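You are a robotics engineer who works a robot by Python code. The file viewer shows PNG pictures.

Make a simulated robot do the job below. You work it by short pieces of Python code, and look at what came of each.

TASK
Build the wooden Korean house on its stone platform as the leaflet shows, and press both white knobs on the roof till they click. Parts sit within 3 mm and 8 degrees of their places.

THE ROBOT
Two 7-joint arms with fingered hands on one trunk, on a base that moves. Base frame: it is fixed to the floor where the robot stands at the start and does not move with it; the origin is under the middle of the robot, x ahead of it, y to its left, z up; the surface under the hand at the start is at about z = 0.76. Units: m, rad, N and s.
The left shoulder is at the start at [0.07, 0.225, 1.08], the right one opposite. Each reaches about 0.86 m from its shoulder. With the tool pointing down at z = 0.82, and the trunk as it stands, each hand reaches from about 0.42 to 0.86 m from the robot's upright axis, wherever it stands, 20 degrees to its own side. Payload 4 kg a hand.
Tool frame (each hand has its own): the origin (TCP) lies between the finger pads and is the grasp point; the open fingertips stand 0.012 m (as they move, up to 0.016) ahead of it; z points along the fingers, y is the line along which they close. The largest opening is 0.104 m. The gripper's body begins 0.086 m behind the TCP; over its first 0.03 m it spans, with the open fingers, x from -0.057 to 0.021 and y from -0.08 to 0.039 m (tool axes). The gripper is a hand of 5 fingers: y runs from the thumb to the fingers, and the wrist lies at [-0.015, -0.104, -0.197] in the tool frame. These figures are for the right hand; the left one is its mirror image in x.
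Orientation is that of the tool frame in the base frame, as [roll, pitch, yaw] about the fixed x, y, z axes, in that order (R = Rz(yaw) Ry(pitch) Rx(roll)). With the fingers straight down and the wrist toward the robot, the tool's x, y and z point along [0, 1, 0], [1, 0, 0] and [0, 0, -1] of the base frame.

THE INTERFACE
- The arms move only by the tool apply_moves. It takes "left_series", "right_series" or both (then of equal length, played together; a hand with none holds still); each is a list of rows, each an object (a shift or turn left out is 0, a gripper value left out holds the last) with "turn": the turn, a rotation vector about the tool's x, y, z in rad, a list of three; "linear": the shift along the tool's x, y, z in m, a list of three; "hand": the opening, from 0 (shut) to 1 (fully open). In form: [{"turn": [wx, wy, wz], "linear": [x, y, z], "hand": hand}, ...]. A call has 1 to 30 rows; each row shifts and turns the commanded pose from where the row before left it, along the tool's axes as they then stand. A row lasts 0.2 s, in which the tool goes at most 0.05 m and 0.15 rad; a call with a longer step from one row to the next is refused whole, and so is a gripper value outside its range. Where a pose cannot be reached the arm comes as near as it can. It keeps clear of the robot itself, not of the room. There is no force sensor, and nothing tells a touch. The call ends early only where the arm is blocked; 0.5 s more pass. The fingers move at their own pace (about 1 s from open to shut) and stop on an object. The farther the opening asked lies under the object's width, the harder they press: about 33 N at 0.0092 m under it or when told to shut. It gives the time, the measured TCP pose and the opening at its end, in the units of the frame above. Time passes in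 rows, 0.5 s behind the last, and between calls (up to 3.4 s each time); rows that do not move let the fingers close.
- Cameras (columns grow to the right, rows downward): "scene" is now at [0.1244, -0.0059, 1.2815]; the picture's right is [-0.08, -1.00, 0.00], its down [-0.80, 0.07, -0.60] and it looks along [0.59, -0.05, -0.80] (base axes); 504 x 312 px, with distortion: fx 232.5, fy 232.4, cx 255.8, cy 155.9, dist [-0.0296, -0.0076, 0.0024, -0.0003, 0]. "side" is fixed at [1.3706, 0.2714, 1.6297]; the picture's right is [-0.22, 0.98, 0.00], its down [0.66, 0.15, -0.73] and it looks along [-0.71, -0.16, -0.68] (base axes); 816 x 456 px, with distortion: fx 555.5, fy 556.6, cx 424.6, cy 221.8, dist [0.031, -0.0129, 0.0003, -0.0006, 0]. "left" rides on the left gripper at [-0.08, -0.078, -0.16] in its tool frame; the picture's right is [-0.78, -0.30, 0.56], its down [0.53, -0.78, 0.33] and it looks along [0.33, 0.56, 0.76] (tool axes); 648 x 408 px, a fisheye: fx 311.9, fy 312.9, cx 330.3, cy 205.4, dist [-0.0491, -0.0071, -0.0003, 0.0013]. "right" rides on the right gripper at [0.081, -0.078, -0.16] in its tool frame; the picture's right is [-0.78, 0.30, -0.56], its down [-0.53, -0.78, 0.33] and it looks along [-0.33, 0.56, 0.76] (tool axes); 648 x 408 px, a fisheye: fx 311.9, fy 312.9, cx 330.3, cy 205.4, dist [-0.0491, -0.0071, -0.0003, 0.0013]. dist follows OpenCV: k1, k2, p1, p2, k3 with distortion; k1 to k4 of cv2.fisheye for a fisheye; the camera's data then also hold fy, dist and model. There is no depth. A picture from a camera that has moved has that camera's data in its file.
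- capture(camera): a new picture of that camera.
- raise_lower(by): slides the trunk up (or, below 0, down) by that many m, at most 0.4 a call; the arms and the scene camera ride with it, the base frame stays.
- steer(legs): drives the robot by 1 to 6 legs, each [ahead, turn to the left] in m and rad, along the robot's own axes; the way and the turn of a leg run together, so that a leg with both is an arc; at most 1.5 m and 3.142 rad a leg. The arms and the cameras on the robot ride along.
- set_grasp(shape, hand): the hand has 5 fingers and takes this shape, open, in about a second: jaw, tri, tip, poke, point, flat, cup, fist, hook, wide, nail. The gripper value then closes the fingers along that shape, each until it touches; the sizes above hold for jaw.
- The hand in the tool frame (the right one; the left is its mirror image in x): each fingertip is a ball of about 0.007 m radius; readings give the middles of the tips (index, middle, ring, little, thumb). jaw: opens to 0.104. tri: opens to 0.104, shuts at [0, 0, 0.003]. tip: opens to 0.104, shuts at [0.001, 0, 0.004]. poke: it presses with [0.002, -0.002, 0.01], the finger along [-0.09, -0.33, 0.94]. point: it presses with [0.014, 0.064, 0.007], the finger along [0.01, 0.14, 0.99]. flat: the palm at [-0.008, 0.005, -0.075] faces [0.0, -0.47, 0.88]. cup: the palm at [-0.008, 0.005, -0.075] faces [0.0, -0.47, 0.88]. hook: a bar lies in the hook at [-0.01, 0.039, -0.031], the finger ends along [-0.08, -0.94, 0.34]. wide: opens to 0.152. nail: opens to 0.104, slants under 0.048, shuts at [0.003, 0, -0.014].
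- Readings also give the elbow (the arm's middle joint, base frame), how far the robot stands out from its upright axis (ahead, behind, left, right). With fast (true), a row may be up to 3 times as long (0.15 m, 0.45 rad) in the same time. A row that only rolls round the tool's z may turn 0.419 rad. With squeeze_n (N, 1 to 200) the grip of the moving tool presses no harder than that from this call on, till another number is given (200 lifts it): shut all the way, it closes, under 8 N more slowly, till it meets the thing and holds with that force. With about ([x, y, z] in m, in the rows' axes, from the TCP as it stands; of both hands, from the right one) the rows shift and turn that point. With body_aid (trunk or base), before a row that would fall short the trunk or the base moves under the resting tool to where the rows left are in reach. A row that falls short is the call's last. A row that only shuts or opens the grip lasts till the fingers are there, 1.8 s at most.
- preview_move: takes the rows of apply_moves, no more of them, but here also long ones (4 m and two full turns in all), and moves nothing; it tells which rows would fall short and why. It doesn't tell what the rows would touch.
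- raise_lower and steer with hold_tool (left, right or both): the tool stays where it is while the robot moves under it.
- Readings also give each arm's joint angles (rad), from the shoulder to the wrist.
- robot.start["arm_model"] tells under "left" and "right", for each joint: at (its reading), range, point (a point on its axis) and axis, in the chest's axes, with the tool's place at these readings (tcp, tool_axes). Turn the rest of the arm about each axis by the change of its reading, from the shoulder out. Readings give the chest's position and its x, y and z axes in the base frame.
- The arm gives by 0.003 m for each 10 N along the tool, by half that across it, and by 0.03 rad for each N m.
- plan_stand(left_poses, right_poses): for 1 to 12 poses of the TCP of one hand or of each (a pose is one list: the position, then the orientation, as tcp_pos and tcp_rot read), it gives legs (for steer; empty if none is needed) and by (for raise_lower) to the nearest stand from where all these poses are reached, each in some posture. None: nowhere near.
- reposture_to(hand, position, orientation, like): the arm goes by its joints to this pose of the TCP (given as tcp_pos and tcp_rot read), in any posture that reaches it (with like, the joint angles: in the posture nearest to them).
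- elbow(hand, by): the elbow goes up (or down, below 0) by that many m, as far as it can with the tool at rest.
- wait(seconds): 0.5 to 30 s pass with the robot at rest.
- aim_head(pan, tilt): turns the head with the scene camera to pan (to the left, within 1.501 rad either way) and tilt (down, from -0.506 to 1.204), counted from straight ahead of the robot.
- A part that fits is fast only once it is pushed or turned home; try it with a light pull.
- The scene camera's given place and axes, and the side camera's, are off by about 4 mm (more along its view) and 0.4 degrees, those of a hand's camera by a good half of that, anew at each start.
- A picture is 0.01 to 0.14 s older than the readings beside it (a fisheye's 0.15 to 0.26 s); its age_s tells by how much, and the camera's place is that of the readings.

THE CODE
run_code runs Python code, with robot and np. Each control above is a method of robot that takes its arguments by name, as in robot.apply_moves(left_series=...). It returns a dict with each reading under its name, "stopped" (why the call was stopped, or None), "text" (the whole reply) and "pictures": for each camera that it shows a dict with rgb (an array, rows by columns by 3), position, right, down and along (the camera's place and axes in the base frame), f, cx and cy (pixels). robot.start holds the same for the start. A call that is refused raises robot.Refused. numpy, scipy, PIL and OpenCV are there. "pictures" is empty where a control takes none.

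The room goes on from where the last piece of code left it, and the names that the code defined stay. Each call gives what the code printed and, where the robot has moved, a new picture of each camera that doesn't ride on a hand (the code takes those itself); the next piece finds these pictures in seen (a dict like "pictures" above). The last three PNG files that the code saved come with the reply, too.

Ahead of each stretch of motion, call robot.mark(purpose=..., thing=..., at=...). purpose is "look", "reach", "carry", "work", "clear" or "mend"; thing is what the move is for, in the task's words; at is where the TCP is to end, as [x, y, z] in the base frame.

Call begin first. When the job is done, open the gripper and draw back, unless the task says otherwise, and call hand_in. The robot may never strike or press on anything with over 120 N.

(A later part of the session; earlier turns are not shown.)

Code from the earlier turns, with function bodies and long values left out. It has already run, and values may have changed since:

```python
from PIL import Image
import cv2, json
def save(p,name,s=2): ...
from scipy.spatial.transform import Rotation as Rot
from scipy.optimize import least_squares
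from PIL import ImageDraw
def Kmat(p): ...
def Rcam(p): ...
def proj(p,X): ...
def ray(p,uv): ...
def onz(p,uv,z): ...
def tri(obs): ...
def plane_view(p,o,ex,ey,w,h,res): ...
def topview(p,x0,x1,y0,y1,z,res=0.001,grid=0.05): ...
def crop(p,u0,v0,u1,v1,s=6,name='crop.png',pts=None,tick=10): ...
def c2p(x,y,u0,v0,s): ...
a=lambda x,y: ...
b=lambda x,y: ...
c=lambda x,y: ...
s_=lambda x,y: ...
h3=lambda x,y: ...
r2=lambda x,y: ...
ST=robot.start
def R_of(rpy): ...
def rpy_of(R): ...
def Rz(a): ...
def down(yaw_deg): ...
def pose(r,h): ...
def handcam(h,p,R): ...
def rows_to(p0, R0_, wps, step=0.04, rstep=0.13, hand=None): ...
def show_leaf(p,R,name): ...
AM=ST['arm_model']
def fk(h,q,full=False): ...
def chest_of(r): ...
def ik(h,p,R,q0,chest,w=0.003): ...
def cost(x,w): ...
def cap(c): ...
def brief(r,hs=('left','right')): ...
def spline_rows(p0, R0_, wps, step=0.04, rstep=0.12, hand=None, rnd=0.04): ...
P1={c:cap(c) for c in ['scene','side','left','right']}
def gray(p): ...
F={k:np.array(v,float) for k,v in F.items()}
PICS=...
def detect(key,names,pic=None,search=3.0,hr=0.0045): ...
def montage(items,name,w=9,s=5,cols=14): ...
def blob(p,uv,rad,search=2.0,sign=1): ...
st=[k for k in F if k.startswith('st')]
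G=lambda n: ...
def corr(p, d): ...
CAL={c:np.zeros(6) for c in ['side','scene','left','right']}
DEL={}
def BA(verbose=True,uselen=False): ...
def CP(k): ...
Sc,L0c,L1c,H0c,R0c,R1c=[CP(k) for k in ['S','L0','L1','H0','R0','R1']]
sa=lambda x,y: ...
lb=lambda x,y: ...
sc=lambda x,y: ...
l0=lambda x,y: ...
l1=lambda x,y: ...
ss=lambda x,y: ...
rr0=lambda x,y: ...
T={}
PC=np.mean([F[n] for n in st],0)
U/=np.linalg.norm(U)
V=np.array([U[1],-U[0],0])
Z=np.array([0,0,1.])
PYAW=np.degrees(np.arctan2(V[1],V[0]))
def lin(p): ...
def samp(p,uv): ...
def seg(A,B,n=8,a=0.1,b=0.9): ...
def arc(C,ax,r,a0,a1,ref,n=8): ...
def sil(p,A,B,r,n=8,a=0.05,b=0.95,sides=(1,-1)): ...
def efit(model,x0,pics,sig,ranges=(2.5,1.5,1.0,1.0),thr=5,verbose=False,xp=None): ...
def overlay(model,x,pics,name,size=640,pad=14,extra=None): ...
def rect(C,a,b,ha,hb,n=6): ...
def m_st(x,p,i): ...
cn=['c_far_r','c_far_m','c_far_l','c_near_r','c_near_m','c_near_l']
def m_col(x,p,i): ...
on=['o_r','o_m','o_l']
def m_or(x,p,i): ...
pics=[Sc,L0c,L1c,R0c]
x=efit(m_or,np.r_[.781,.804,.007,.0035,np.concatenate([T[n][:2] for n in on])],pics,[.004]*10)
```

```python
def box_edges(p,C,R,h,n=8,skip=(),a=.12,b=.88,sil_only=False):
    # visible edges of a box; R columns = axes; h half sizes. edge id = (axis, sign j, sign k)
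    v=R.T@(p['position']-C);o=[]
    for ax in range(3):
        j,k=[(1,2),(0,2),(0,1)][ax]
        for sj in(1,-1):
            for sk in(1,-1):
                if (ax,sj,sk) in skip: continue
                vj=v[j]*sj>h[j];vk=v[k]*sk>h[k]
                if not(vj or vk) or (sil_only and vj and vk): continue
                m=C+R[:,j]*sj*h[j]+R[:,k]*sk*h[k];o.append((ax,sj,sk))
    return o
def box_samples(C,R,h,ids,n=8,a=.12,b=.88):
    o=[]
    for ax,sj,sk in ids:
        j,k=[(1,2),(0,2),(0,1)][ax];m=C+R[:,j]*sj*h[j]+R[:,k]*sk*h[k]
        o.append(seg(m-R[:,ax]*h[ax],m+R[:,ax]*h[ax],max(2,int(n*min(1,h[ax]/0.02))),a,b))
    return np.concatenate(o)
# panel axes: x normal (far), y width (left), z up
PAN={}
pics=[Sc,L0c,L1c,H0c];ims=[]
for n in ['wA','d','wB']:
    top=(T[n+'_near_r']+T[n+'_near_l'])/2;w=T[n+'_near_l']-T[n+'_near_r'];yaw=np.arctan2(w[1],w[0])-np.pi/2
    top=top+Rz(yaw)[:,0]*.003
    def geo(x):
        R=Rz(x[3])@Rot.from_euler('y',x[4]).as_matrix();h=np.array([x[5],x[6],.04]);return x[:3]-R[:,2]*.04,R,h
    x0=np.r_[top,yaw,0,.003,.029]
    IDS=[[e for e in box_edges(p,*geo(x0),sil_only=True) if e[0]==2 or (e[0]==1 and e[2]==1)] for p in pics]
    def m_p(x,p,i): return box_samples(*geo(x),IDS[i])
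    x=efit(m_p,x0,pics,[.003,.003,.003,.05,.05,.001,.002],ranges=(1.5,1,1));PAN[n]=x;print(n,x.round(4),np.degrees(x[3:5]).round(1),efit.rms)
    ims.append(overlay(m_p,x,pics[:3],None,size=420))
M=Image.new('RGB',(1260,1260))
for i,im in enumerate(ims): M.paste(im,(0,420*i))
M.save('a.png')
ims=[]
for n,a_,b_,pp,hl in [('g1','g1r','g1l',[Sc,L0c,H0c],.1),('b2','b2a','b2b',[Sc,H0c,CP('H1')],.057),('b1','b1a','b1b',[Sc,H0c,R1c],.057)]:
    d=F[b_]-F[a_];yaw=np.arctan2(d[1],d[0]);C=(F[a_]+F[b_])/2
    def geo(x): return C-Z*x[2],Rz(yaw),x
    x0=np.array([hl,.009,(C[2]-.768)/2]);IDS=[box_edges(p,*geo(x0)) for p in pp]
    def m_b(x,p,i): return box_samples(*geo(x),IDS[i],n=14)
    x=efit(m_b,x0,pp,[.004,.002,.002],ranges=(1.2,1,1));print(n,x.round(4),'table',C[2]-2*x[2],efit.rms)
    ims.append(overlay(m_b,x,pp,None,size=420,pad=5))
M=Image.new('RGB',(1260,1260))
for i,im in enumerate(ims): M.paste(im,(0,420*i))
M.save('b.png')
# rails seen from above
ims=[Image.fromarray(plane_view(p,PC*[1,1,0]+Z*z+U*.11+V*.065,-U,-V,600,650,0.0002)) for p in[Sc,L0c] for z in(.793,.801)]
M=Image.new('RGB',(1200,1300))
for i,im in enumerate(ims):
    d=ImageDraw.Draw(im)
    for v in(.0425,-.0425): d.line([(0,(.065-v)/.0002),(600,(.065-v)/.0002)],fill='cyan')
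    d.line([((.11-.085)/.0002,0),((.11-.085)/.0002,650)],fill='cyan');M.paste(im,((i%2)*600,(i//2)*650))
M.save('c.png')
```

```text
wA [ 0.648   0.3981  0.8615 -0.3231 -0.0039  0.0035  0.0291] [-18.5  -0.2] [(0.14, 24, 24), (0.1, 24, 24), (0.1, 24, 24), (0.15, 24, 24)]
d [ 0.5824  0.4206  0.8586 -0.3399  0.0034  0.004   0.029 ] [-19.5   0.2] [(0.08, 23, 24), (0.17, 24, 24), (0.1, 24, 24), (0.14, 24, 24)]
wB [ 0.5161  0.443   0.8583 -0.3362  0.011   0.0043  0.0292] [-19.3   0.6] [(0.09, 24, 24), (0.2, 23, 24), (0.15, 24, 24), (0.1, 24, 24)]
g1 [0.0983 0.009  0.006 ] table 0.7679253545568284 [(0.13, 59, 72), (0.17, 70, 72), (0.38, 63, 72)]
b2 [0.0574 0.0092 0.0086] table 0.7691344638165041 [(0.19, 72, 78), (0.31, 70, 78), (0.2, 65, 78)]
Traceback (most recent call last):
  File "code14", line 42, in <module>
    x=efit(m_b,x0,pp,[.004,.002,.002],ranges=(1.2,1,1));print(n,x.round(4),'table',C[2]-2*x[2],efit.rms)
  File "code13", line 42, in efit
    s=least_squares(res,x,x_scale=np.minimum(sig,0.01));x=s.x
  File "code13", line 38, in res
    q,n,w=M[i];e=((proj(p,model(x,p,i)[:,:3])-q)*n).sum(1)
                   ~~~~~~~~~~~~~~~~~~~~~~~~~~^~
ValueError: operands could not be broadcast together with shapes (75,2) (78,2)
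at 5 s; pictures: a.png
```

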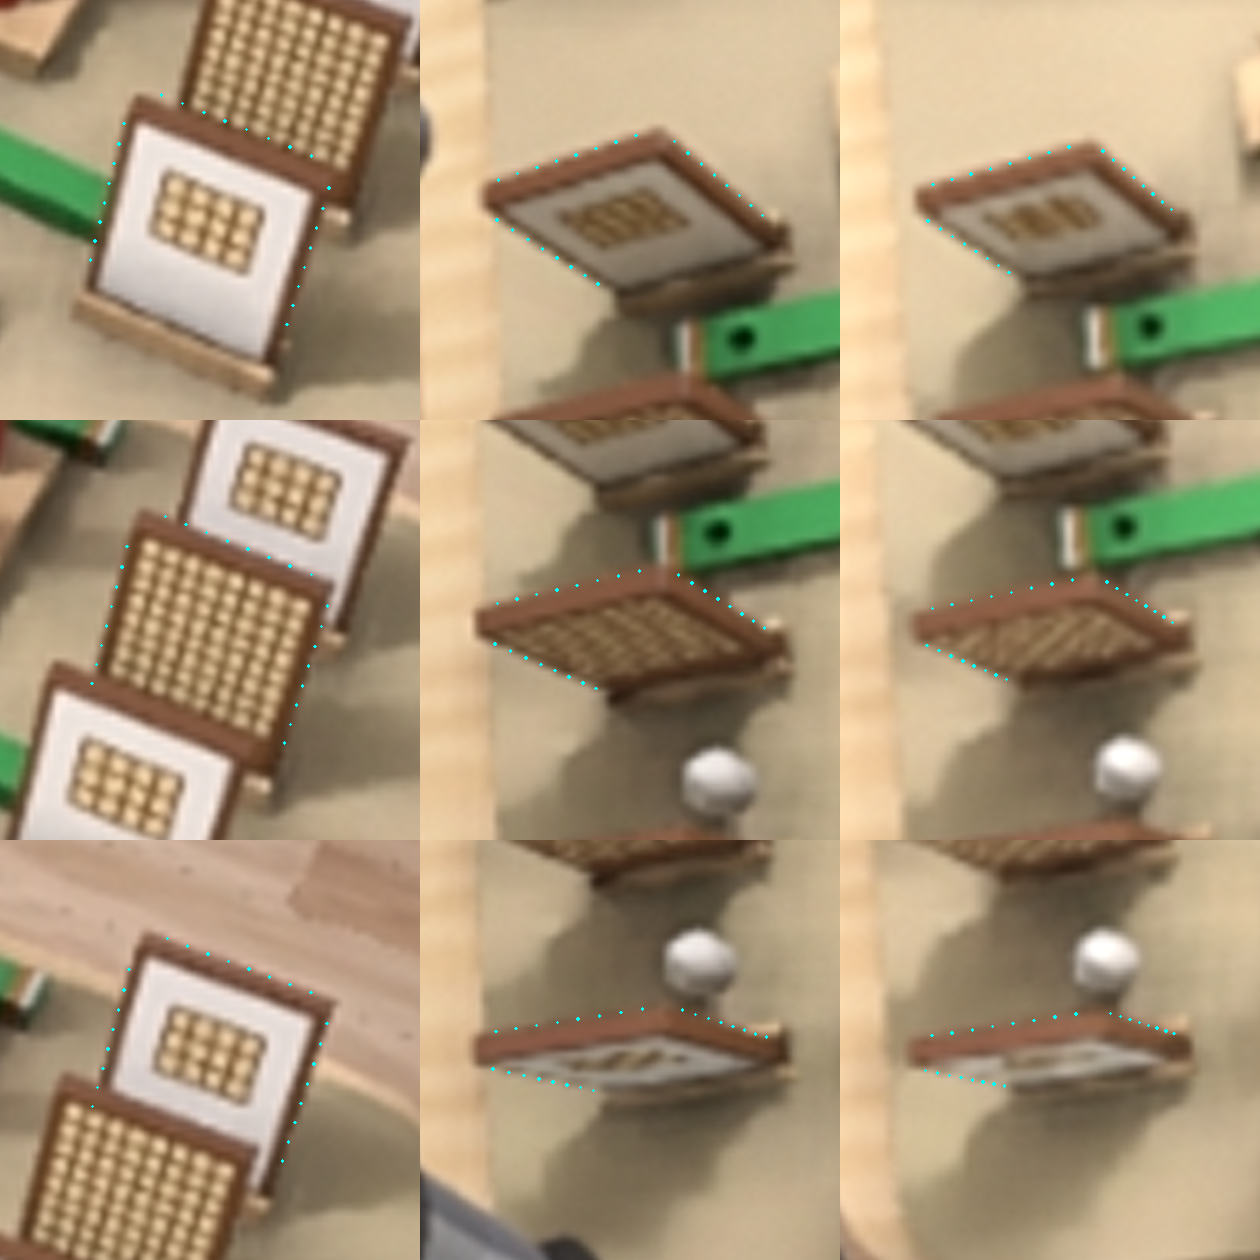

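```python
def box_samples(C,R,h,ids,n=(3,8,8),a=.12,b=.88):
    o=[]
    for ax,sj,sk in ids:
        j,k=[(1,2),(0,2),(0,1)][ax];m=C+R[:,j]*sj*h[j]+R[:,k]*sk*h[k]
        o.append(seg(m-R[:,ax]*h[ax],m+R[:,ax]*h[ax],n[ax],a,b))
    return np.concatenate(o)
ims=[Image.fromarray(plane_view(p,PC*[1,1,0]+Z*z+U*.11+V*.065,-U,-V,600,650,0.0002)) for p in[Sc,L0c] for z in(.793,.801)]
M=Image.new('RGB',(1200,1300))
for i,im in enumerate(ims):
    d=ImageDraw.Draw(im)
    for v in(.0425,-.0425): d.line([(0,(.065-v)/.0002),(600,(.065-v)/.0002)],fill='cyan')
    d.line([((.11-.085)/.0002,0),((.11-.085)/.0002,650)],fill='cyan');M.paste(im,((i%2)*600,(i//2)*650))
M.save('c.png')
# table edge, legs, robot column
for n,q in dict(e1=(300,625),e2=(700,745),e3=(1100,825),left=(150,480)).items(): print(n,onz(H0c,c2p(*q,0,0,3),.765).round(3))
for n,q in dict(legL=(490,745),legR=(995,885),basefront=(775,852)).items(): print(n,onz(H0c,c2p(*q,0,0,3),0).round(3),onz(H0c,c2p(*q,0,0,3),0.25).round(3))
print('legL',tri([(H0c,c2p(490,745,0,0,3)),(CP('H1'),(139,252))]),'legR',tri([(H0c,c2p(995,885,0,0,3)),(CP('H1'),(327,297))]))
crop(Sc,340,0,560,230,s=5,name='a.png',tick=20)
save(P1['left'],'b.png')
for q in[(418,180),(465,185),(417,60),(470,55)]:
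    v=ray(Sc,q);print(q,[(Sc['position']+v*(x_-Sc['position'][0])/v[0]).round(3) for x_ in(-.1,0,.1)])
```

```text
e1 [0.383 0.356 0.765]
e2 [0.266 0.036 0.765]
e3 [ 0.189 -0.233  0.765]
left [0.545 0.55  0.765]
legL [0.505 0.466 0.   ] [0.431 0.375 0.25 ]
legR [ 0.217 -0.373  0.   ] [ 0.199 -0.301  0.25 ]
basefront [ 0.295 -0.026  0.   ] [ 0.262 -0.021  0.25 ]
legL (array([ 108799.38158078,  153710.41205543, -371752.59325154]), array([-11.8,   2.1,  11.8,  -2.1])) legR (array([ 0.25324704, -0.52501387, -0.52302062]), array([ 0.1,  0.3, -0.2, -0.4]))
(418, 180) [array([-0.1  , -0.082,  0.433]), array([ 0.   , -0.058,  0.515]), array([ 0.1  , -0.034,  0.596])]
(465, 185) [array([-0.1  ,  0.083,  0.44 ]), array([0.   , 0.096, 0.521]), array([0.1  , 0.109, 0.602])]
(417, 60) [array([-0.1  , -0.08 ,  0.878]), array([ 0.   , -0.056,  0.929]), array([ 0.1  , -0.032,  0.981])]
(470, 55) [array([-0.1  ,  0.075,  0.91 ]), array([0.   , 0.088, 0.959]), array([0.1  , 0.102, 1.008])]
at 5 s; pictures: c.png, a.png, b.png
```

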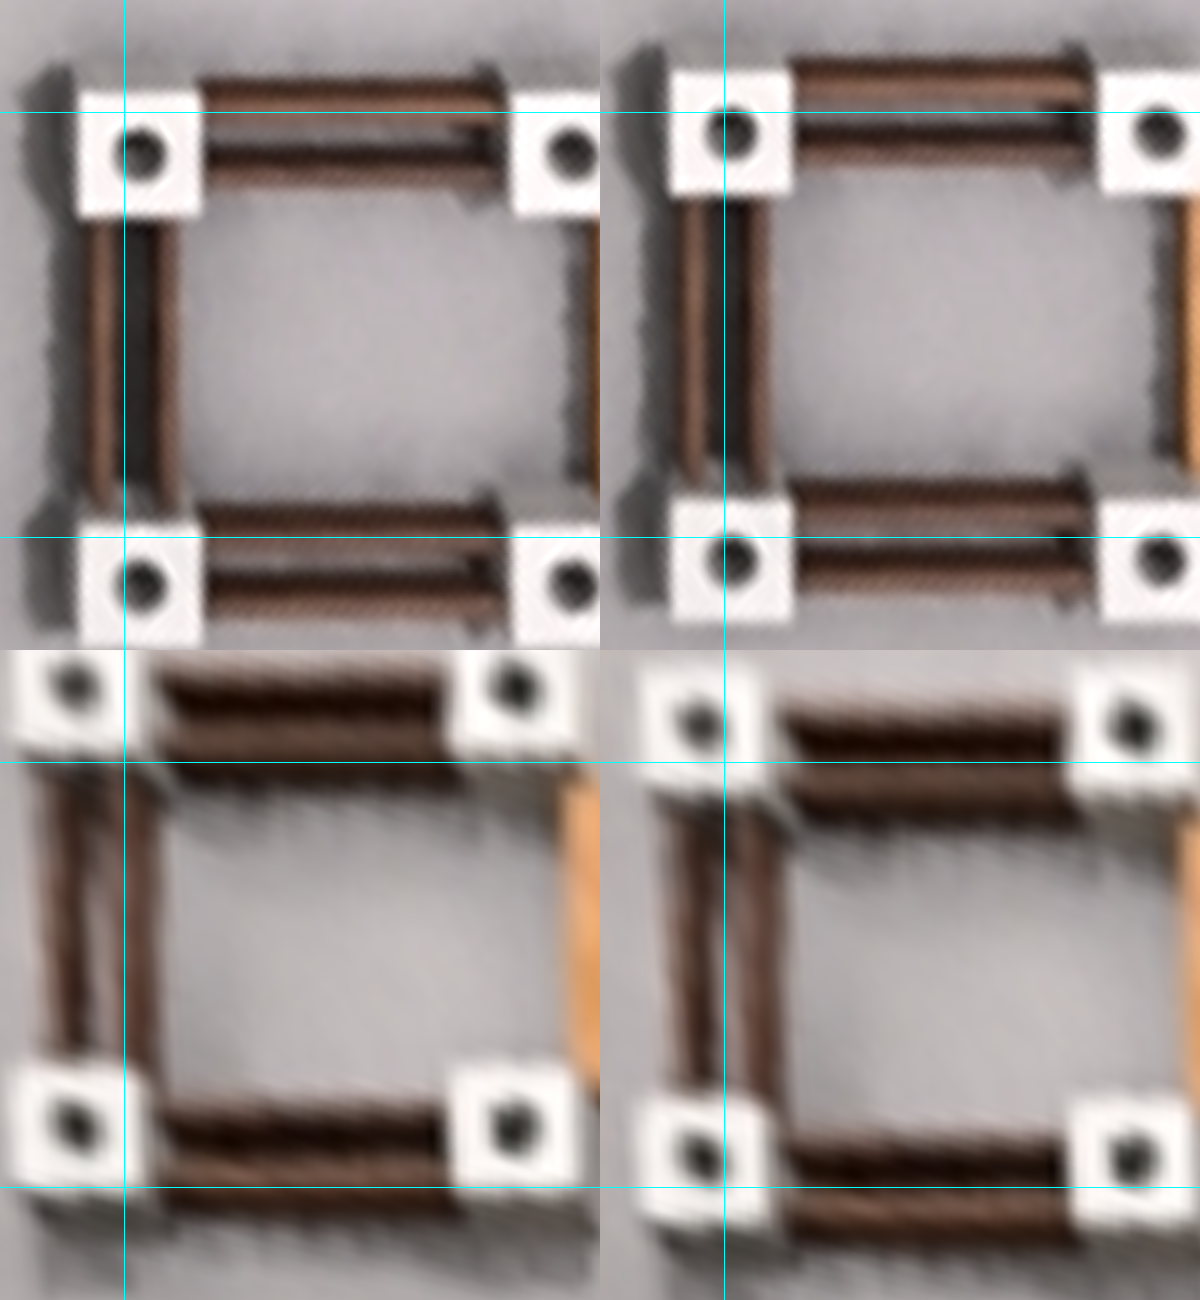

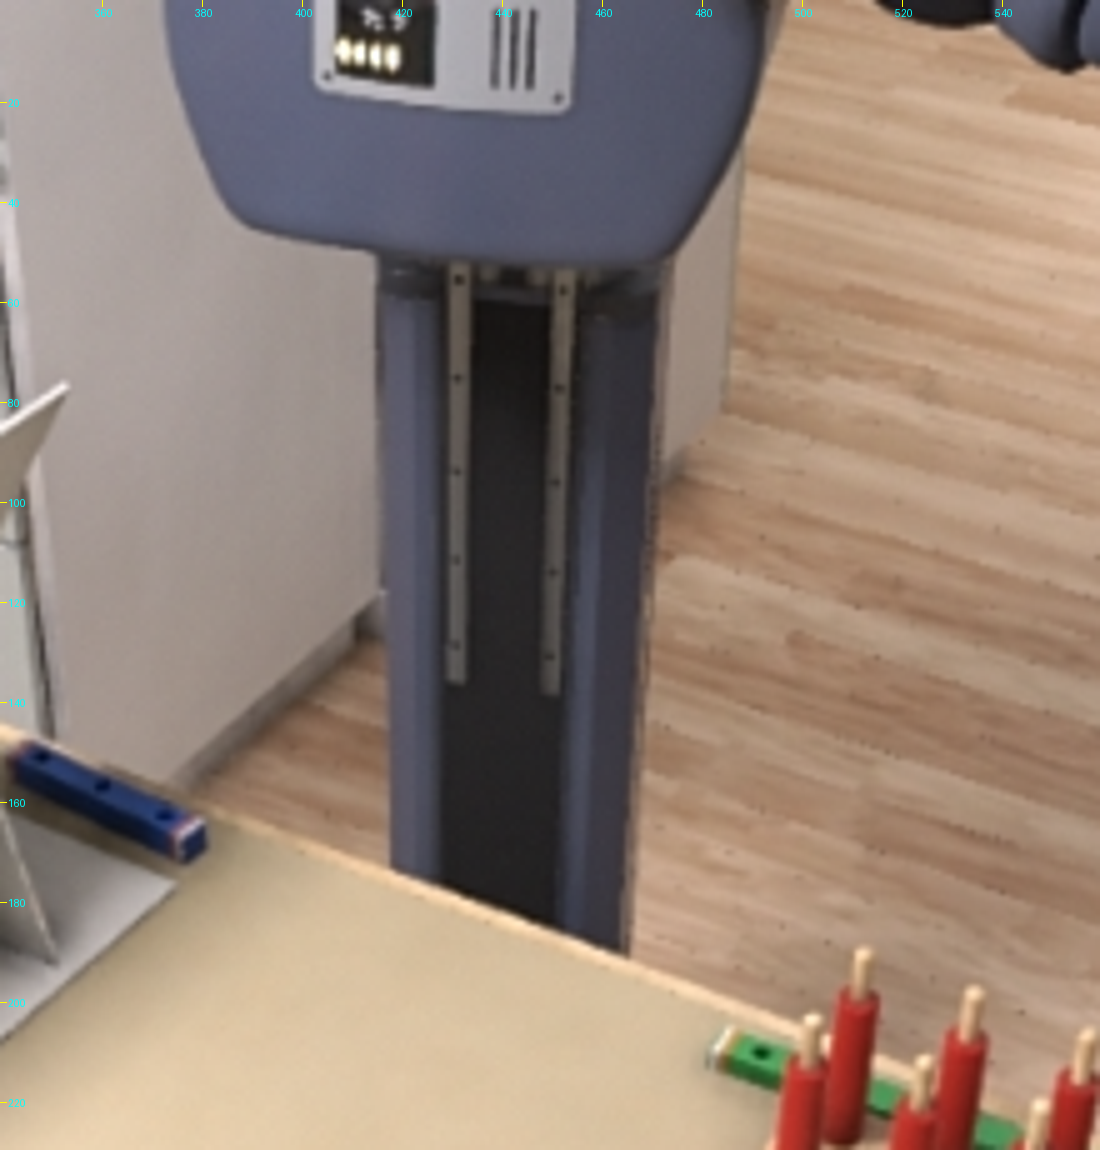

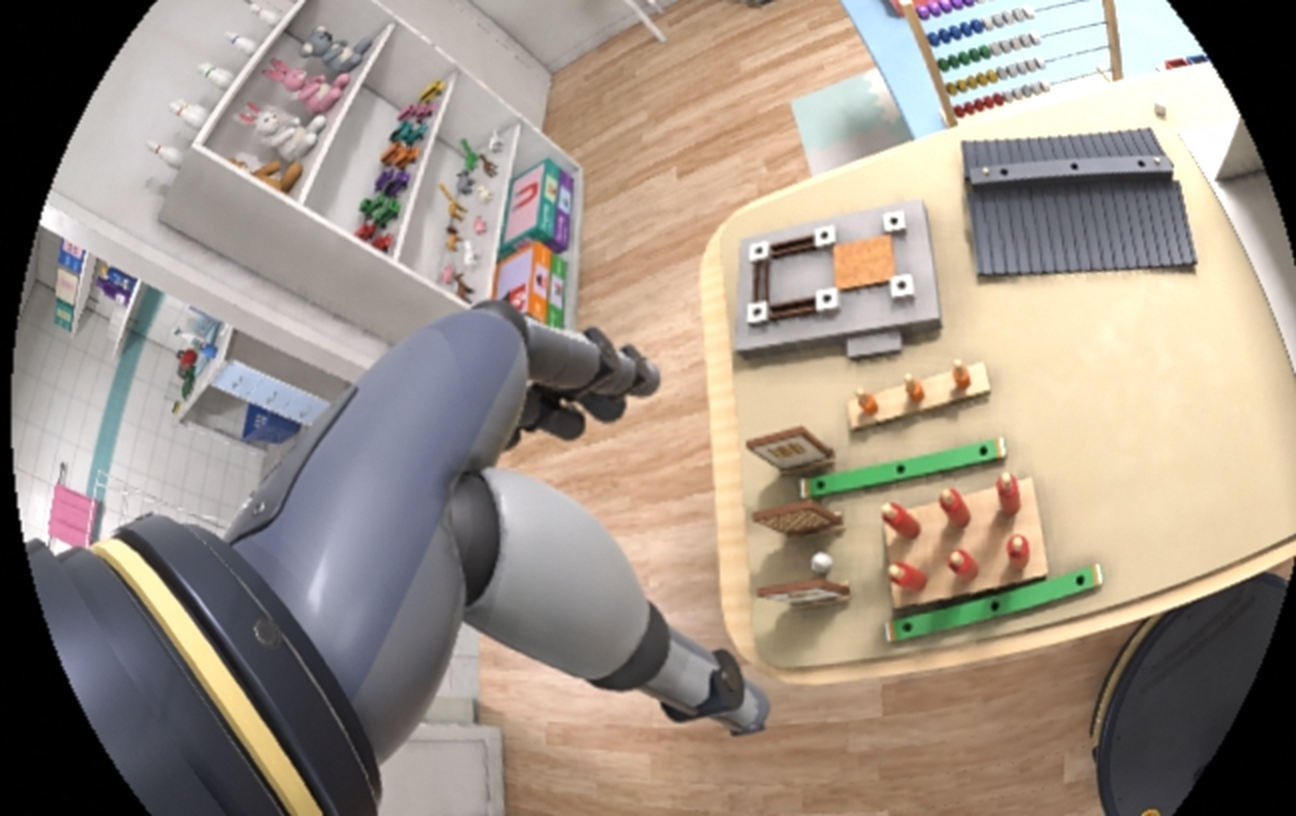

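```python
def skew(a): return np.array([[0,-a[2],a[1]],[a[2],0,-a[0]],[-a[1],a[0],0]])
def fkv(h,Q):
    m=AM[h];N=len(Q);R=np.tile(np.eye(3),(N,1,1));t=np.zeros((N,3));P=[];A=[]
    for i in range(7):
        pt=np.array(m['point'][i]);ax=np.array(m['axis'][i]);ax=ax/np.linalg.norm(ax);K=skew(ax);d=Q[:,i]-m['at'][i]
        P.append(R@pt+t);A.append(R@ax)
        Ri=np.eye(3)+np.sin(d)[:,None,None]*K+(1-np.cos(d))[:,None,None]*(K@K)
        t=t+np.einsum('nij,nj->ni',R,pt-Ri@pt);R=R@Ri
    return R@np.array(m['tcp'])+t,R@np.array(m['tool_axes']).T,np.stack(P,1),np.stack(A,1)
def ikv(h,Pt,Rt,Q0,it=60,kn=0.15):
    rg=np.array(AM[h]['range']);Q=np.array(Q0,float)*np.ones((len(Pt),1));mid=rg.mean(1);hw=(rg[:,1]-rg[:,0])/2
    for k in range(it):
        p,R,P,A=fkv(h,Q);e=np.c_[Pt-p,0.25*Rot.from_matrix(Rt@R.transpose(0,2,1)).as_rotvec()]
        J=np.concatenate([np.cross(A,p[:,None]-P),0.25*A],2).transpose(0,2,1)
        Ji=J.transpose(0,2,1)@np.linalg.inv(J@J.transpose(0,2,1)+2e-4*np.eye(6))
        g=-kn*((Q-mid)/hw)**5*(k<it-12)*3
        dq=np.einsum('nij,nj->ni',Ji,e)+g-np.einsum('nij,nj->ni',Ji@J,g)
        dq*=np.minimum(1,0.35/np.abs(dq).max(1).clip(1e-9))[:,None];Q=np.clip(Q+dq,rg[:,0],rg[:,1])
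    err=np.linalg.norm(e,axis=1);mar=np.minimum(Q-rg[:,0],rg[:,1]-Q)
    return Q,err,mar,P
def evalstands(h,poses,stands,q0=None):
    q0=ST[h+'_joint angles'] if q0 is None else q0
    Pt=[];Rt=[]
    for s in stands:
        Rb=Rz(np.radians(s[2]))
        for p,R in poses: Pt.append(Rb.T@(np.array(p)-[s[0],s[1],s[3]]));Rt.append(Rb.T@R)
    Q,err,mar,P=ikv(h,np.array(Pt),np.array(Rt),q0);mar[:,3]=np.minimum(mar[:,3],Q[:,3]-0.45)
    m=np.where(err<0.002,mar.min(1),-err*10-0.01).reshape(len(stands),len(poses))
    return m,Q.reshape(len(stands),len(poses),7),P.reshape(len(stands),len(poses),7,3)
def hp(u,v,z): return PC*[1,1,0]+U*u+V*v+Z*z
poses={'wA':([.648,.398,.848],down(-19)),'wB':([.516,.443,.848],down(-19)),'wBup':([.516,.443,.97],down(-19)),'back':(hp(.0425,.0425,.873),down(-28)),'backup':(hp(.0425,.0425,.98),down(-28)),
 'side-118':(hp(.085,0,.873),down(-118)),'side62':(hp(.085,0,.873),down(62)),
 'cnr':([.447,.255,.85],down(-28)),'cnr_up':([.447,.255,.99],down(-28)),'cfr':([.494,.239,.85],down(-28)),'bl':(hp(.085,.0425,.88),down(-28)),'blup':(hp(.085,.0425,1.0),down(-28)),'br':(hp(-.085,.0425,.88),down(-28)),
 'g2':([.42,.294,.777],down(-16)),'g1':([.585,.315,.777],down(-21)),'knob2':([.541,.4245,.785],down(-19))}
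stands=[(x,y,hd,z) for x in np.arange(.04,.23,.03) for y in np.arange(-.05,.26,.05) for hd in(-30,-20,-10,0,10) for z in(1.1,1.2,1.28)]
import time;t0=time.time()
m,Q,P=evalstands('left',list(poses.values()),stands);print(time.time()-t0)
nm=list(poses);print(nm)
for excl in (['side62'],['side-118']):
    keep=[i for i,n in enumerate(nm) if n not in excl];sc_=m[:,keep].min(1)
    for i in np.argsort(-sc_)[:8]: print(np.round(stands[i],2),sc_[i].round(2),m[i].round(2).tolist())
    print()
```

```text
8.785508155822754
['wA', 'wB', 'wBup', 'back', 'backup', 'side-118', 'side62', 'cnr', 'cnr_up', 'cfr', 'bl', 'blup', 'br', 'g2', 'g1', 'knob2']
[  0.22  -0.05 -30.     1.28] -0.12 [0.61, 0.45, 0.34, 0.9, 0.75, -0.1, 0.5, -0.12, -0.1, 0.07, 0.81, 0.74, 0.65, -0.12, 0.34, 0.45]
[  0.19  -0.05 -30.     1.2 ] -0.34 [0.55, 0.42, 0.27, 0.85, 0.7, -0.24, 0.58, 0.04, -0.34, 0.04, 0.81, 0.69, 0.63, -0.24, 0.43, 0.51]
[  0.19  -0.05 -30.     1.28] -0.36 [0.65, 0.51, 0.37, 0.85, 0.81, -0.36, 0.56, 0.03, -0.12, 0.14, 0.66, 0.8, 0.76, 0.02, 0.4, 0.5]
[  0.16  -0.05 -30.     1.1 ] -0.39 [0.43, 0.33, 0.18, 0.79, 0.65, -0.39, 0.51, -0.26, -0.12, -0.31, 0.74, 0.69, 0.67, 0.08, 0.32, 0.44]
[  0.19  -0.05 -30.     1.1 ] -0.41 [0.41, 0.3, 0.14, 0.71, 0.55, -0.14, 0.33, -0.28, -0.14, -0.41, 0.72, 0.55, 0.56, 0.01, 0.27, 0.41]
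[  0.16  -0.05 -30.     1.2 ] -0.42 [0.58, 0.45, 0.31, 0.85, 0.78, -0.42, 0.61, 0.08, -0.32, 0.07, 0.65, 0.74, 0.74, 0.02, 0.5, 0.54]
[  0.22  -0.05 -20.     1.28] -0.44 [0.68, 0.53, 0.41, 0.91, 0.98, -0.26, 0.58, 0.11, -0.44, 0.18, 0.74, 0.93, 0.73, 0.09, 0.46, 0.53]
[  0.22  -0.05 -30.     1.1 ] -0.46 [0.39, 0.27, 0.11, 0.64, 0.48, 0.06, 0.25, -0.25, -0.12, -0.46, 0.65, 0.47, 0.45, -0.22, 0.23, 0.38]

[  0.13  -0.05 -30.     1.28] -0.03 [0.72, 0.57, 0.43, 0.53, 0.73, -0.84, 0.65, 0.19, -0.03, 0.29, 0.27, 0.52, 0.99, 0.14, 0.54, 0.62]
[  0.07  -0.05 -30.     1.2 ] -0.03 [0.67, 0.53, 0.36, 0.28, 0.41, -1.15, 0.49, 0.16, 0.01, 0.2, -0.03, 0.01, 0.93, 0.26, 0.69, 0.65]
[  0.1   -0.05 -30.     1.1 ] -0.07 [0.48, 0.37, 0.19, 0.61, 0.58, -0.72, 0.48, -0.07, 0.02, 0.01, 0.34, 0.27, 0.92, 0.1, 0.44, 0.48]
[  0.16  -0.05 -30.     1.28] -0.1 [0.69, 0.53, 0.4, 0.7, 0.88, -0.55, 0.61, 0.11, -0.1, 0.23, 0.49, 0.7, 0.87, 0.08, 0.47, 0.56]
[  0.22  -0.05 -30.     1.28] -0.12 [0.61, 0.45, 0.34, 0.9, 0.75, -0.1, 0.5, -0.12, -0.1, 0.07, 0.81, 0.74, 0.65, -0.12, 0.34, 0.45]
[  0.19  -0.05 -30.     1.28] -0.12 [0.65, 0.51, 0.37, 0.85, 0.81, -0.36, 0.56, 0.03, -0.12, 0.14, 0.66, 0.8, 0.76, 0.02, 0.4, 0.5]
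[  0.1   -0.05 -20.     1.28] -0.13 [0.86, 0.67, 0.51, 0.13, 0.42, -1.16, 0.35, 0.28, -0.03, 0.33, -0.13, 0.1, 0.82, 0.33, 0.76, 0.76]
[  0.1   -0.05 -30.     1.2 ] -0.13 [0.63, 0.51, 0.34, 0.51, 0.62, -0.85, 0.61, 0.12, -0.13, 0.15, 0.22, 0.35, 0.99, 0.18, 0.62, 0.61]
at 5 s; pictures: none, as the robot has not moved
```

```python
poses={'wA':([.648,.398,.848],down(-19)),'wB':([.516,.443,.848],down(-19)),'wBup':([.516,.443,.93],down(-19)),'back':(hp(.0425,.0425,.873),down(-28)),'backup':(hp(.0425,.0425,.95),down(-28)),
 'side62':(hp(.085,0,.873),down(62)),'side62up':(hp(.085,0,.97),down(62)),'g2':([.42,.294,.777],down(-16)),'g2up':([.42,.294,.92],down(-16)),'g1':([.585,.315,.777],down(-21)),'gback':(hp(0,.0425,.92),down(-28))}
n0=len(poses)
for y in(-19,5,26,50):
    poses['cnr%d'%y]=([.447,.255,.868],down(y));poses['cnrU%d'%y]=([.447,.255,.99],down(y));poses['bl%d'%y]=(hp(.085,.0425,.895),down(y));poses['blU%d'%y]=(hp(.085,.0425,1.0),down(y))
stands=[(x,y,hd,z) for x in np.arange(.04,.23,.03) for y in np.arange(-.05,.21,.05) for hd in(-40,-30,-20,-10,0) for z in(1.15,1.22,1.28,1.34) if np.hypot(x-.217,y+.373)>.34]
m,Q,P=evalstands('left',list(poses.values()),stands);print(list(poses))
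mm=m[:,n0:].reshape(len(stands),4,4)
sc_=np.minimum(m[:,:n0].min(1),np.minimum(mm[:,:,:2].min(2).max(1),mm[:,:,2:].min(2).max(1)))
for i in np.argsort(-sc_)[:12]: print(np.round(stands[i],2),sc_[i].round(2),m[i,:n0].round(2).tolist(),mm[i].round(2).tolist())
i=np.argmax(sc_)
for n,q,pp in zip(poses,Q[i],P[i]): print(n,q.round(2),'elbow',pp[3].round(2))
```

```text
['wA', 'wB', 'wBup', 'back', 'backup', 'side62', 'side62up', 'g2', 'g2up', 'g1', 'gback', 'cnr-19', 'cnrU-19', 'bl-19', 'blU-19', 'cnr5', 'cnrU5', 'bl5', 'blU5', 'cnr26', 'cnrU26', 'bl26', 'blU26', 'cnr50', 'cnrU50', 'bl50', 'blU50']
[  0.07  -0.05 -40.     1.28] 0.07 [0.72, 0.55, 0.46, 0.11, 0.36, 0.42, 0.6, 0.14, 0.19, 0.58, 0.57] [[0.17, 0.07, -0.16, 0.23], [0.09, -0.26, 0.29, 0.5], [0.12, -0.72, 0.39, 0.58], [0.08, -0.98, 0.33, 0.53]]
[  0.04  -0.05 -40.     1.15] 0.07 [0.54, 0.43, 0.32, 0.17, 0.23, 0.45, 0.5, 0.26, 0.13, 0.62, 0.53] [[0.1, 0.07, -0.19, -0.15], [-0.14, -0.28, 0.29, 0.3], [-0.54, -0.63, 0.39, 0.4], [-0.7, -0.76, 0.31, 0.32]]
[  0.1   -0.05 -40.     1.34] 0.06 [0.75, 0.58, 0.5, 0.13, 0.44, 0.43, 0.59, 0.14, 0.06, 0.52, 0.6] [[0.1, 0.13, -0.05, 0.38], [0.07, 0.01, 0.33, 0.61], [0.12, -0.34, 0.43, 0.69], [0.2, -0.65, 0.37, 0.64]]
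[  0.1   -0.05 -40.     1.28] 0.05 [0.69, 0.52, 0.43, 0.39, 0.57, 0.62, 0.53, 0.08, 0.1, 0.51, 0.74] [[0.09, 0.05, 0.26, 0.48], [0.01, -0.37, 0.52, 0.69], [0.05, -0.89, 0.6, 0.76], [0.05, -1.31, 0.55, 0.67]]
[  0.07   0.   -40.     1.34] 0.04 [0.78, 0.56, 0.55, 0.06, 0.39, 0.32, 0.61, 0.19, 0.07, 0.53, 0.55] [[0.17, 0.04, -0.14, 0.35], [0.18, -0.35, 0.26, 0.56], [0.2, -0.71, 0.34, 0.62], [0.21, -0.76, 0.23, 0.54]]
[0.19 0.2  0.   1.34] 0.04 [0.66, 0.37, 0.13, 0.38, 0.62, 0.14, 0.36, 0.52, 0.04, 0.75, 0.63] [[0.27, -0.32, 0.4, 0.66], [0.33, 0.01, 0.44, 0.7], [0.41, 0.11, 0.34, 0.62], [0.29, -0.72, -0.05, 0.38]]
[  0.07  -0.05 -40.     1.15] 0.03 [0.51, 0.4, 0.3, 0.44, 0.48, 0.61, 0.49, 0.17, 0.11, 0.6, 0.72] [[0.07, 0.03, 0.27, 0.28], [-0.3, -0.43, 0.53, 0.53], [-0.77, -0.82, 0.61, 0.61], [-1.04, -1.04, 0.55, 0.54]]
[  0.07  -0.05 -40.     1.22] 0.02 [0.62, 0.49, 0.39, 0.32, 0.45, 0.56, 0.63, 0.13, 0.17, 0.61, 0.66] [[0.17, 0.02, 0.14, 0.29], [0.05, -0.47, 0.44, 0.54], [-0.17, -0.95, 0.52, 0.62], [-0.39, -1.22, 0.47, 0.57]]
[  0.1   -0.05 -30.     1.34] 0.02 [0.84, 0.66, 0.58, 0.02, 0.37, 0.32, 0.61, 0.25, 0.18, 0.61, 0.54] [[0.24, 0.08, -0.28, 0.32], [0.22, -0.18, 0.24, 0.55], [0.24, -0.57, 0.33, 0.61], [0.22, -0.7, 0.24, 0.54]]
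[  0.04  -0.05 -30.     1.15] 0.02 [0.63, 0.48, 0.36, 0.03, 0.11, 0.32, 0.37, 0.25, 0.06, 0.67, 0.44] [[0.06, 0.02, -0.06, -0.06], [-0.3, -0.43, 0.17, 0.18], [-0.63, -0.71, 0.26, 0.27], [-0.63, -0.71, 0.13, 0.14]]
[0.22 0.2  0.   1.34] 0.02 [0.58, 0.33, 0.08, 0.59, 0.78, 0.41, 0.3, 0.5, 0.02, 0.68, 0.72] [[0.24, -0.5, 0.61, 0.84], [0.3, -0.1, 0.64, 0.78], [0.38, 0.08, 0.56, 0.59], [0.32, -1.09, 0.31, 0.41]]
[  0.16   0.2  -10.     1.34] 0.01 [0.64, 0.37, 0.13, 0.46, 0.68, 0.27, 0.32, 0.5, 0.01, 0.72, 0.69] [[0.24, -0.51, 0.47, 0.72], [0.29, -0.17, 0.52, 0.76], [0.37, 0.06, 0.43, 0.64], [0.28, -0.83, 0.14, 0.45]]
wA [-0.42  0.49  1.32  1.36  1.03 -1.29 -0.9 ] elbow [-0.04  0.4  -0.26]
wB [-0.6   0.27  1.54  1.48  1.18 -1.39 -1.09] elbow [-0.11  0.33 -0.26]
wBup [-0.69  0.31  1.62  1.63  1.25 -1.51 -0.92] elbow [-0.13  0.35 -0.24]
back [ 0.32  0.98  0.47  0.56  1.12 -1.04 -0.96] elbow [ 0.14  0.5  -0.16]
backup [ 0.15  1.1   0.46  0.81  1.23 -1.13 -0.74] elbow [ 0.11  0.52 -0.14]
side62 [ 0.24  0.91  0.33  0.87  0.12 -1.25  1.16] elbow [ 0.14  0.49 -0.19]
side62up [ 0.08  1.2   0.16  1.07  0.51 -1.41  1.3 ] elbow [ 0.1   0.53 -0.11]
g2 [-0.65 -0.26  1.3   1.9   1.11 -1.11 -1.05] elbow [-0.12  0.16 -0.26]
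g2up [-0.67 -0.22  1.56  2.25  1.19 -1.47 -0.78] elbow [-0.13  0.17 -0.26]
g1 [-0.43  0.18  1.21  1.59  0.97 -1.17 -0.93] elbow [-0.06  0.3  -0.29]
gback [-0.    1.    0.52  1.02  1.17 -1.09 -0.61] elbow [ 0.09  0.51 -0.17]
cnr-19 [-0.68 -0.23  1.31  2.21  1.05 -1.29 -0.79] elbow [-0.13  0.17 -0.26]
cnrU-19 [-0.74 -0.07  1.56  2.44  1.25 -1.56 -0.5 ] elbow [-0.15  0.22 -0.24]
bl-19 [ 0.58  1.06  0.42  0.29  1.   -0.98 -0.97] elbow [ 0.17  0.52 -0.12]
blU-19 [ 0.3   1.2   0.37  0.68  1.18 -1.14 -0.64] elbow [ 0.12  0.53 -0.1 ]
cnr5 [-0.75 -0.31  1.17  2.32  0.74 -1.08 -0.27] elbow [-0.14  0.14 -0.24]
cnrU5 [-0.68 -0.16  1.52  2.51  0.94 -1.52 -0.12] elbow [-0.14  0.19 -0.26]
bl5 [ 0.23  0.98  0.48  0.74  0.75 -0.92 -0.15] elbow [ 0.13  0.5  -0.17]
blU5 [ 0.08  1.16  0.48  0.95  0.89 -1.09  0.03] elbow [ 0.1   0.53 -0.12]
cnr26 [-0.85 -0.28  0.97  2.4   0.32 -1.04  0.37] elbow [-0.16  0.15 -0.22]
cnrU26 [-0.69 -0.2   1.38  2.51  0.6  -1.55  0.27] elbow [-0.14  0.18 -0.26]
bl26 [ 0.22  0.96  0.39  0.84  0.45 -0.98  0.44] elbow [ 0.13  0.5  -0.17]
blU26 [ 0.08  1.19  0.34  1.03  0.69 -1.15  0.57] elbow [ 0.1   0.53 -0.12]
cnr50 [-0.83 -0.19  0.8   2.43 -0.06 -1.29  0.96] elbow [-0.16  0.18 -0.23]
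cnrU50 [-0.69 -0.12  1.17  2.51  0.21 -1.76  0.75] elbow [-0.13  0.2  -0.26]
bl50 [ 0.37  0.97  0.18  0.78  0.24 -1.14  0.98] elbow [ 0.16  0.5  -0.16]
blU50 [ 0.33  1.25 -0.06  0.98  0.6  -1.3   1.09] elbow [ 0.12  0.54 -0.09]
at 5 s; pictures: none, as the robot has not moved
```

```python
ims=[topview(p,-1.0,1.8,-1.2,1.6,0.0,res=0.004,grid=0.2) for p in[Sc,L1c,CP('H1'),R1c]]
M=Image.new('RGB',(1400,1400))
for i,im in enumerate(ims): M.paste(im,((i%2)*700,(i//2)*700))
M.save('a.png')
TE=np.array([np.cos(np.radians(-18.9)),np.sin(np.radians(-18.9))]);TL=np.array([-TE[1],TE[0]])
def tabledist(x,y):
    q=np.array([x,y]);a=TE@np.array([.266,.036])-TE@q;b=TL@q-TL@np.array([.545,.55]);return np.hypot(max(a,0),max(b,0))
stands=[(x,y,hd,z) for x in np.arange(.05,.75,.05) for y in np.arange(.2,.9,.06) for hd in(-100,-85,-70,-55,-40,-25,-10) for z in(1.22,) if np.hypot(x-.505,y-.466)>.35 and .12<tabledist(x,y)<.36]
print(len(stands))
m,Q,P=evalstands('left',list(poses.values()),stands);print(list(poses))
mm=m[:,n0:].reshape(len(stands),4,4)
sc_=np.minimum(m[:,:n0].min(1),np.minimum(mm[:,:,:2].min(2).max(1),mm[:,:,2:].min(2).max(1)))
for i in np.argsort(-sc_)[:12]: print(np.round(stands[i],2),sc_[i].round(2),m[i,:n0].round(2).tolist(),mm[i].round(2).tolist())
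```

```text
315
['wA', 'wB', 'wBup', 'back', 'backup', 'side62', 'side62up', 'g2', 'g2up', 'g1', 'gback', 'cnr-19', 'cnrU-19', 'bl-19', 'blU-19', 'cnr5', 'cnrU5', 'bl5', 'blU5', 'cnr26', 'cnrU26', 'bl26', 'blU26', 'cnr50', 'cnrU50', 'bl50', 'blU50']
[  0.4    0.86 -85.     1.22] 0.09 [0.16, 0.12, 0.09, 0.54, 0.49, 0.13, 0.09, 0.13, 0.2, 0.17, 0.5] [[0.24, 0.23, 0.46, 0.38], [-0.13, 0.07, 0.31, 0.24], [-0.41, -0.25, 0.23, 0.16], [-0.57, -0.71, 0.14, 0.08]]
[  0.35   0.86 -85.     1.22] 0.05 [0.18, 0.1, 0.15, 0.61, 0.54, 0.05, 0.07, 0.2, 0.24, 0.21, 0.56] [[0.25, 0.26, 0.52, 0.43], [0.15, 0.13, 0.35, 0.28], [-0.26, -0.06, 0.25, 0.19], [-0.36, -0.58, 0.08, 0.08]]
[   0.25    0.86 -100.      1.22] 0.05 [0.35, 0.06, 0.05, 0.79, 0.75, 0.18, 0.07, 0.08, 0.21, 0.31, 0.75] [[0.25, 0.23, 0.72, 0.62], [0.21, 0.18, 0.53, 0.38], [0.15, 0.14, 0.37, 0.22], [-0.25, -0.16, 0.08, 0.11]]
[  0.35   0.8  -70.     1.22] 0.04 [0.17, 0.1, 0.14, 0.59, 0.54, 0.04, 0.09, 0.07, 0.12, 0.2, 0.56] [[0.14, 0.15, 0.5, 0.45], [-0.23, 0.01, 0.34, 0.31], [-1.27, -0.71, 0.25, 0.21], [-1.75, -1.69, 0.09, 0.1]]
[  0.3    0.8  -70.     1.22] 0.03 [0.21, 0.09, 0.23, 0.67, 0.6, 0.03, 0.07, 0.18, 0.24, 0.25, 0.63] [[0.25, 0.28, 0.57, 0.5], [0.13, 0.15, 0.38, 0.35], [-0.37, 0.03, 0.25, 0.24], [-0.27, -0.87, -0.16, 0.09]]
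[  0.3    0.86 -85.     1.22] 0.03 [0.23, 0.09, 0.19, 0.69, 0.61, 0.03, 0.06, 0.17, 0.26, 0.26, 0.63] [[0.26, 0.28, 0.59, 0.49], [0.17, 0.17, 0.4, 0.33], [-0.04, 0.04, 0.26, 0.22], [-0.27, -0.38, -0.21, 0.06]]
[   0.3     0.86 -100.      1.22] 0.02 [0.24, 0.02, 0.07, 0.74, 0.69, 0.18, 0.04, 0.11, 0.22, 0.22, 0.66] [[0.24, 0.23, 0.7, 0.76], [0.2, 0.19, 0.46, 0.29], [0.11, 0.12, 0.31, 0.16], [-0.21, -0.22, 0.21, 0.07]]
[  0.2    0.8  -85.     1.22] 0.02 [0.35, 0.06, 0.09, 0.69, 0.73, 0.02, 0.1, 0.18, 0.23, 0.33, 0.65] [[0.25, 0.27, 0.75, 0.61], [0.21, 0.23, 0.52, 0.41], [0.17, 0.19, 0.36, 0.27], [-0.14, -0.08, -0.32, 0.03]]
[   0.35    0.86 -100.      1.22] 0.01 [0.16, 0.01, 0.02, 0.69, 0.6, 0.17, 0.03, 0.09, 0.23, 0.13, 0.59] [[0.23, 0.24, 0.63, 0.48], [0.2, 0.19, 0.38, 0.21], [0.1, 0.1, 0.26, 0.1], [-0.23, -0.27, 0.19, 0.03]]
[  0.2    0.74 -70.     1.22] 0.01 [0.3, 0.01, 0.12, 0.7, 0.7, 0.05, 0.11, 0.19, 0.26, 0.32, 0.67] [[0.25, 0.32, 0.71, 0.6], [0.21, 0.27, 0.49, 0.42], [0.17, 0.2, 0.34, 0.29], [-0.13, -0.07, -0.31, 0.06]]
[  0.25   0.8  -85.     1.22] 0.01 [0.25, 0.01, 0.1, 0.76, 0.66, 0.15, 0.09, 0.16, 0.24, 0.24, 0.67] [[0.24, 0.28, 0.67, 0.54], [0.21, 0.23, 0.45, 0.34], [0.12, 0.14, 0.31, 0.23], [-0.27, -0.16, 0.17, 0.12]]
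[  0.25   0.74 -70.     1.22] 0.0 [0.21, 0.0, 0.15, 0.72, 0.64, 0.12, 0.11, 0.15, 0.26, 0.26, 0.65] [[0.24, 0.32, 0.63, 0.54], [0.2, 0.26, 0.43, 0.37], [0.13, 0.15, 0.29, 0.25], [-0.26, -0.14, 0.14, 0.14]]
at 5 s; pictures: a.png
```

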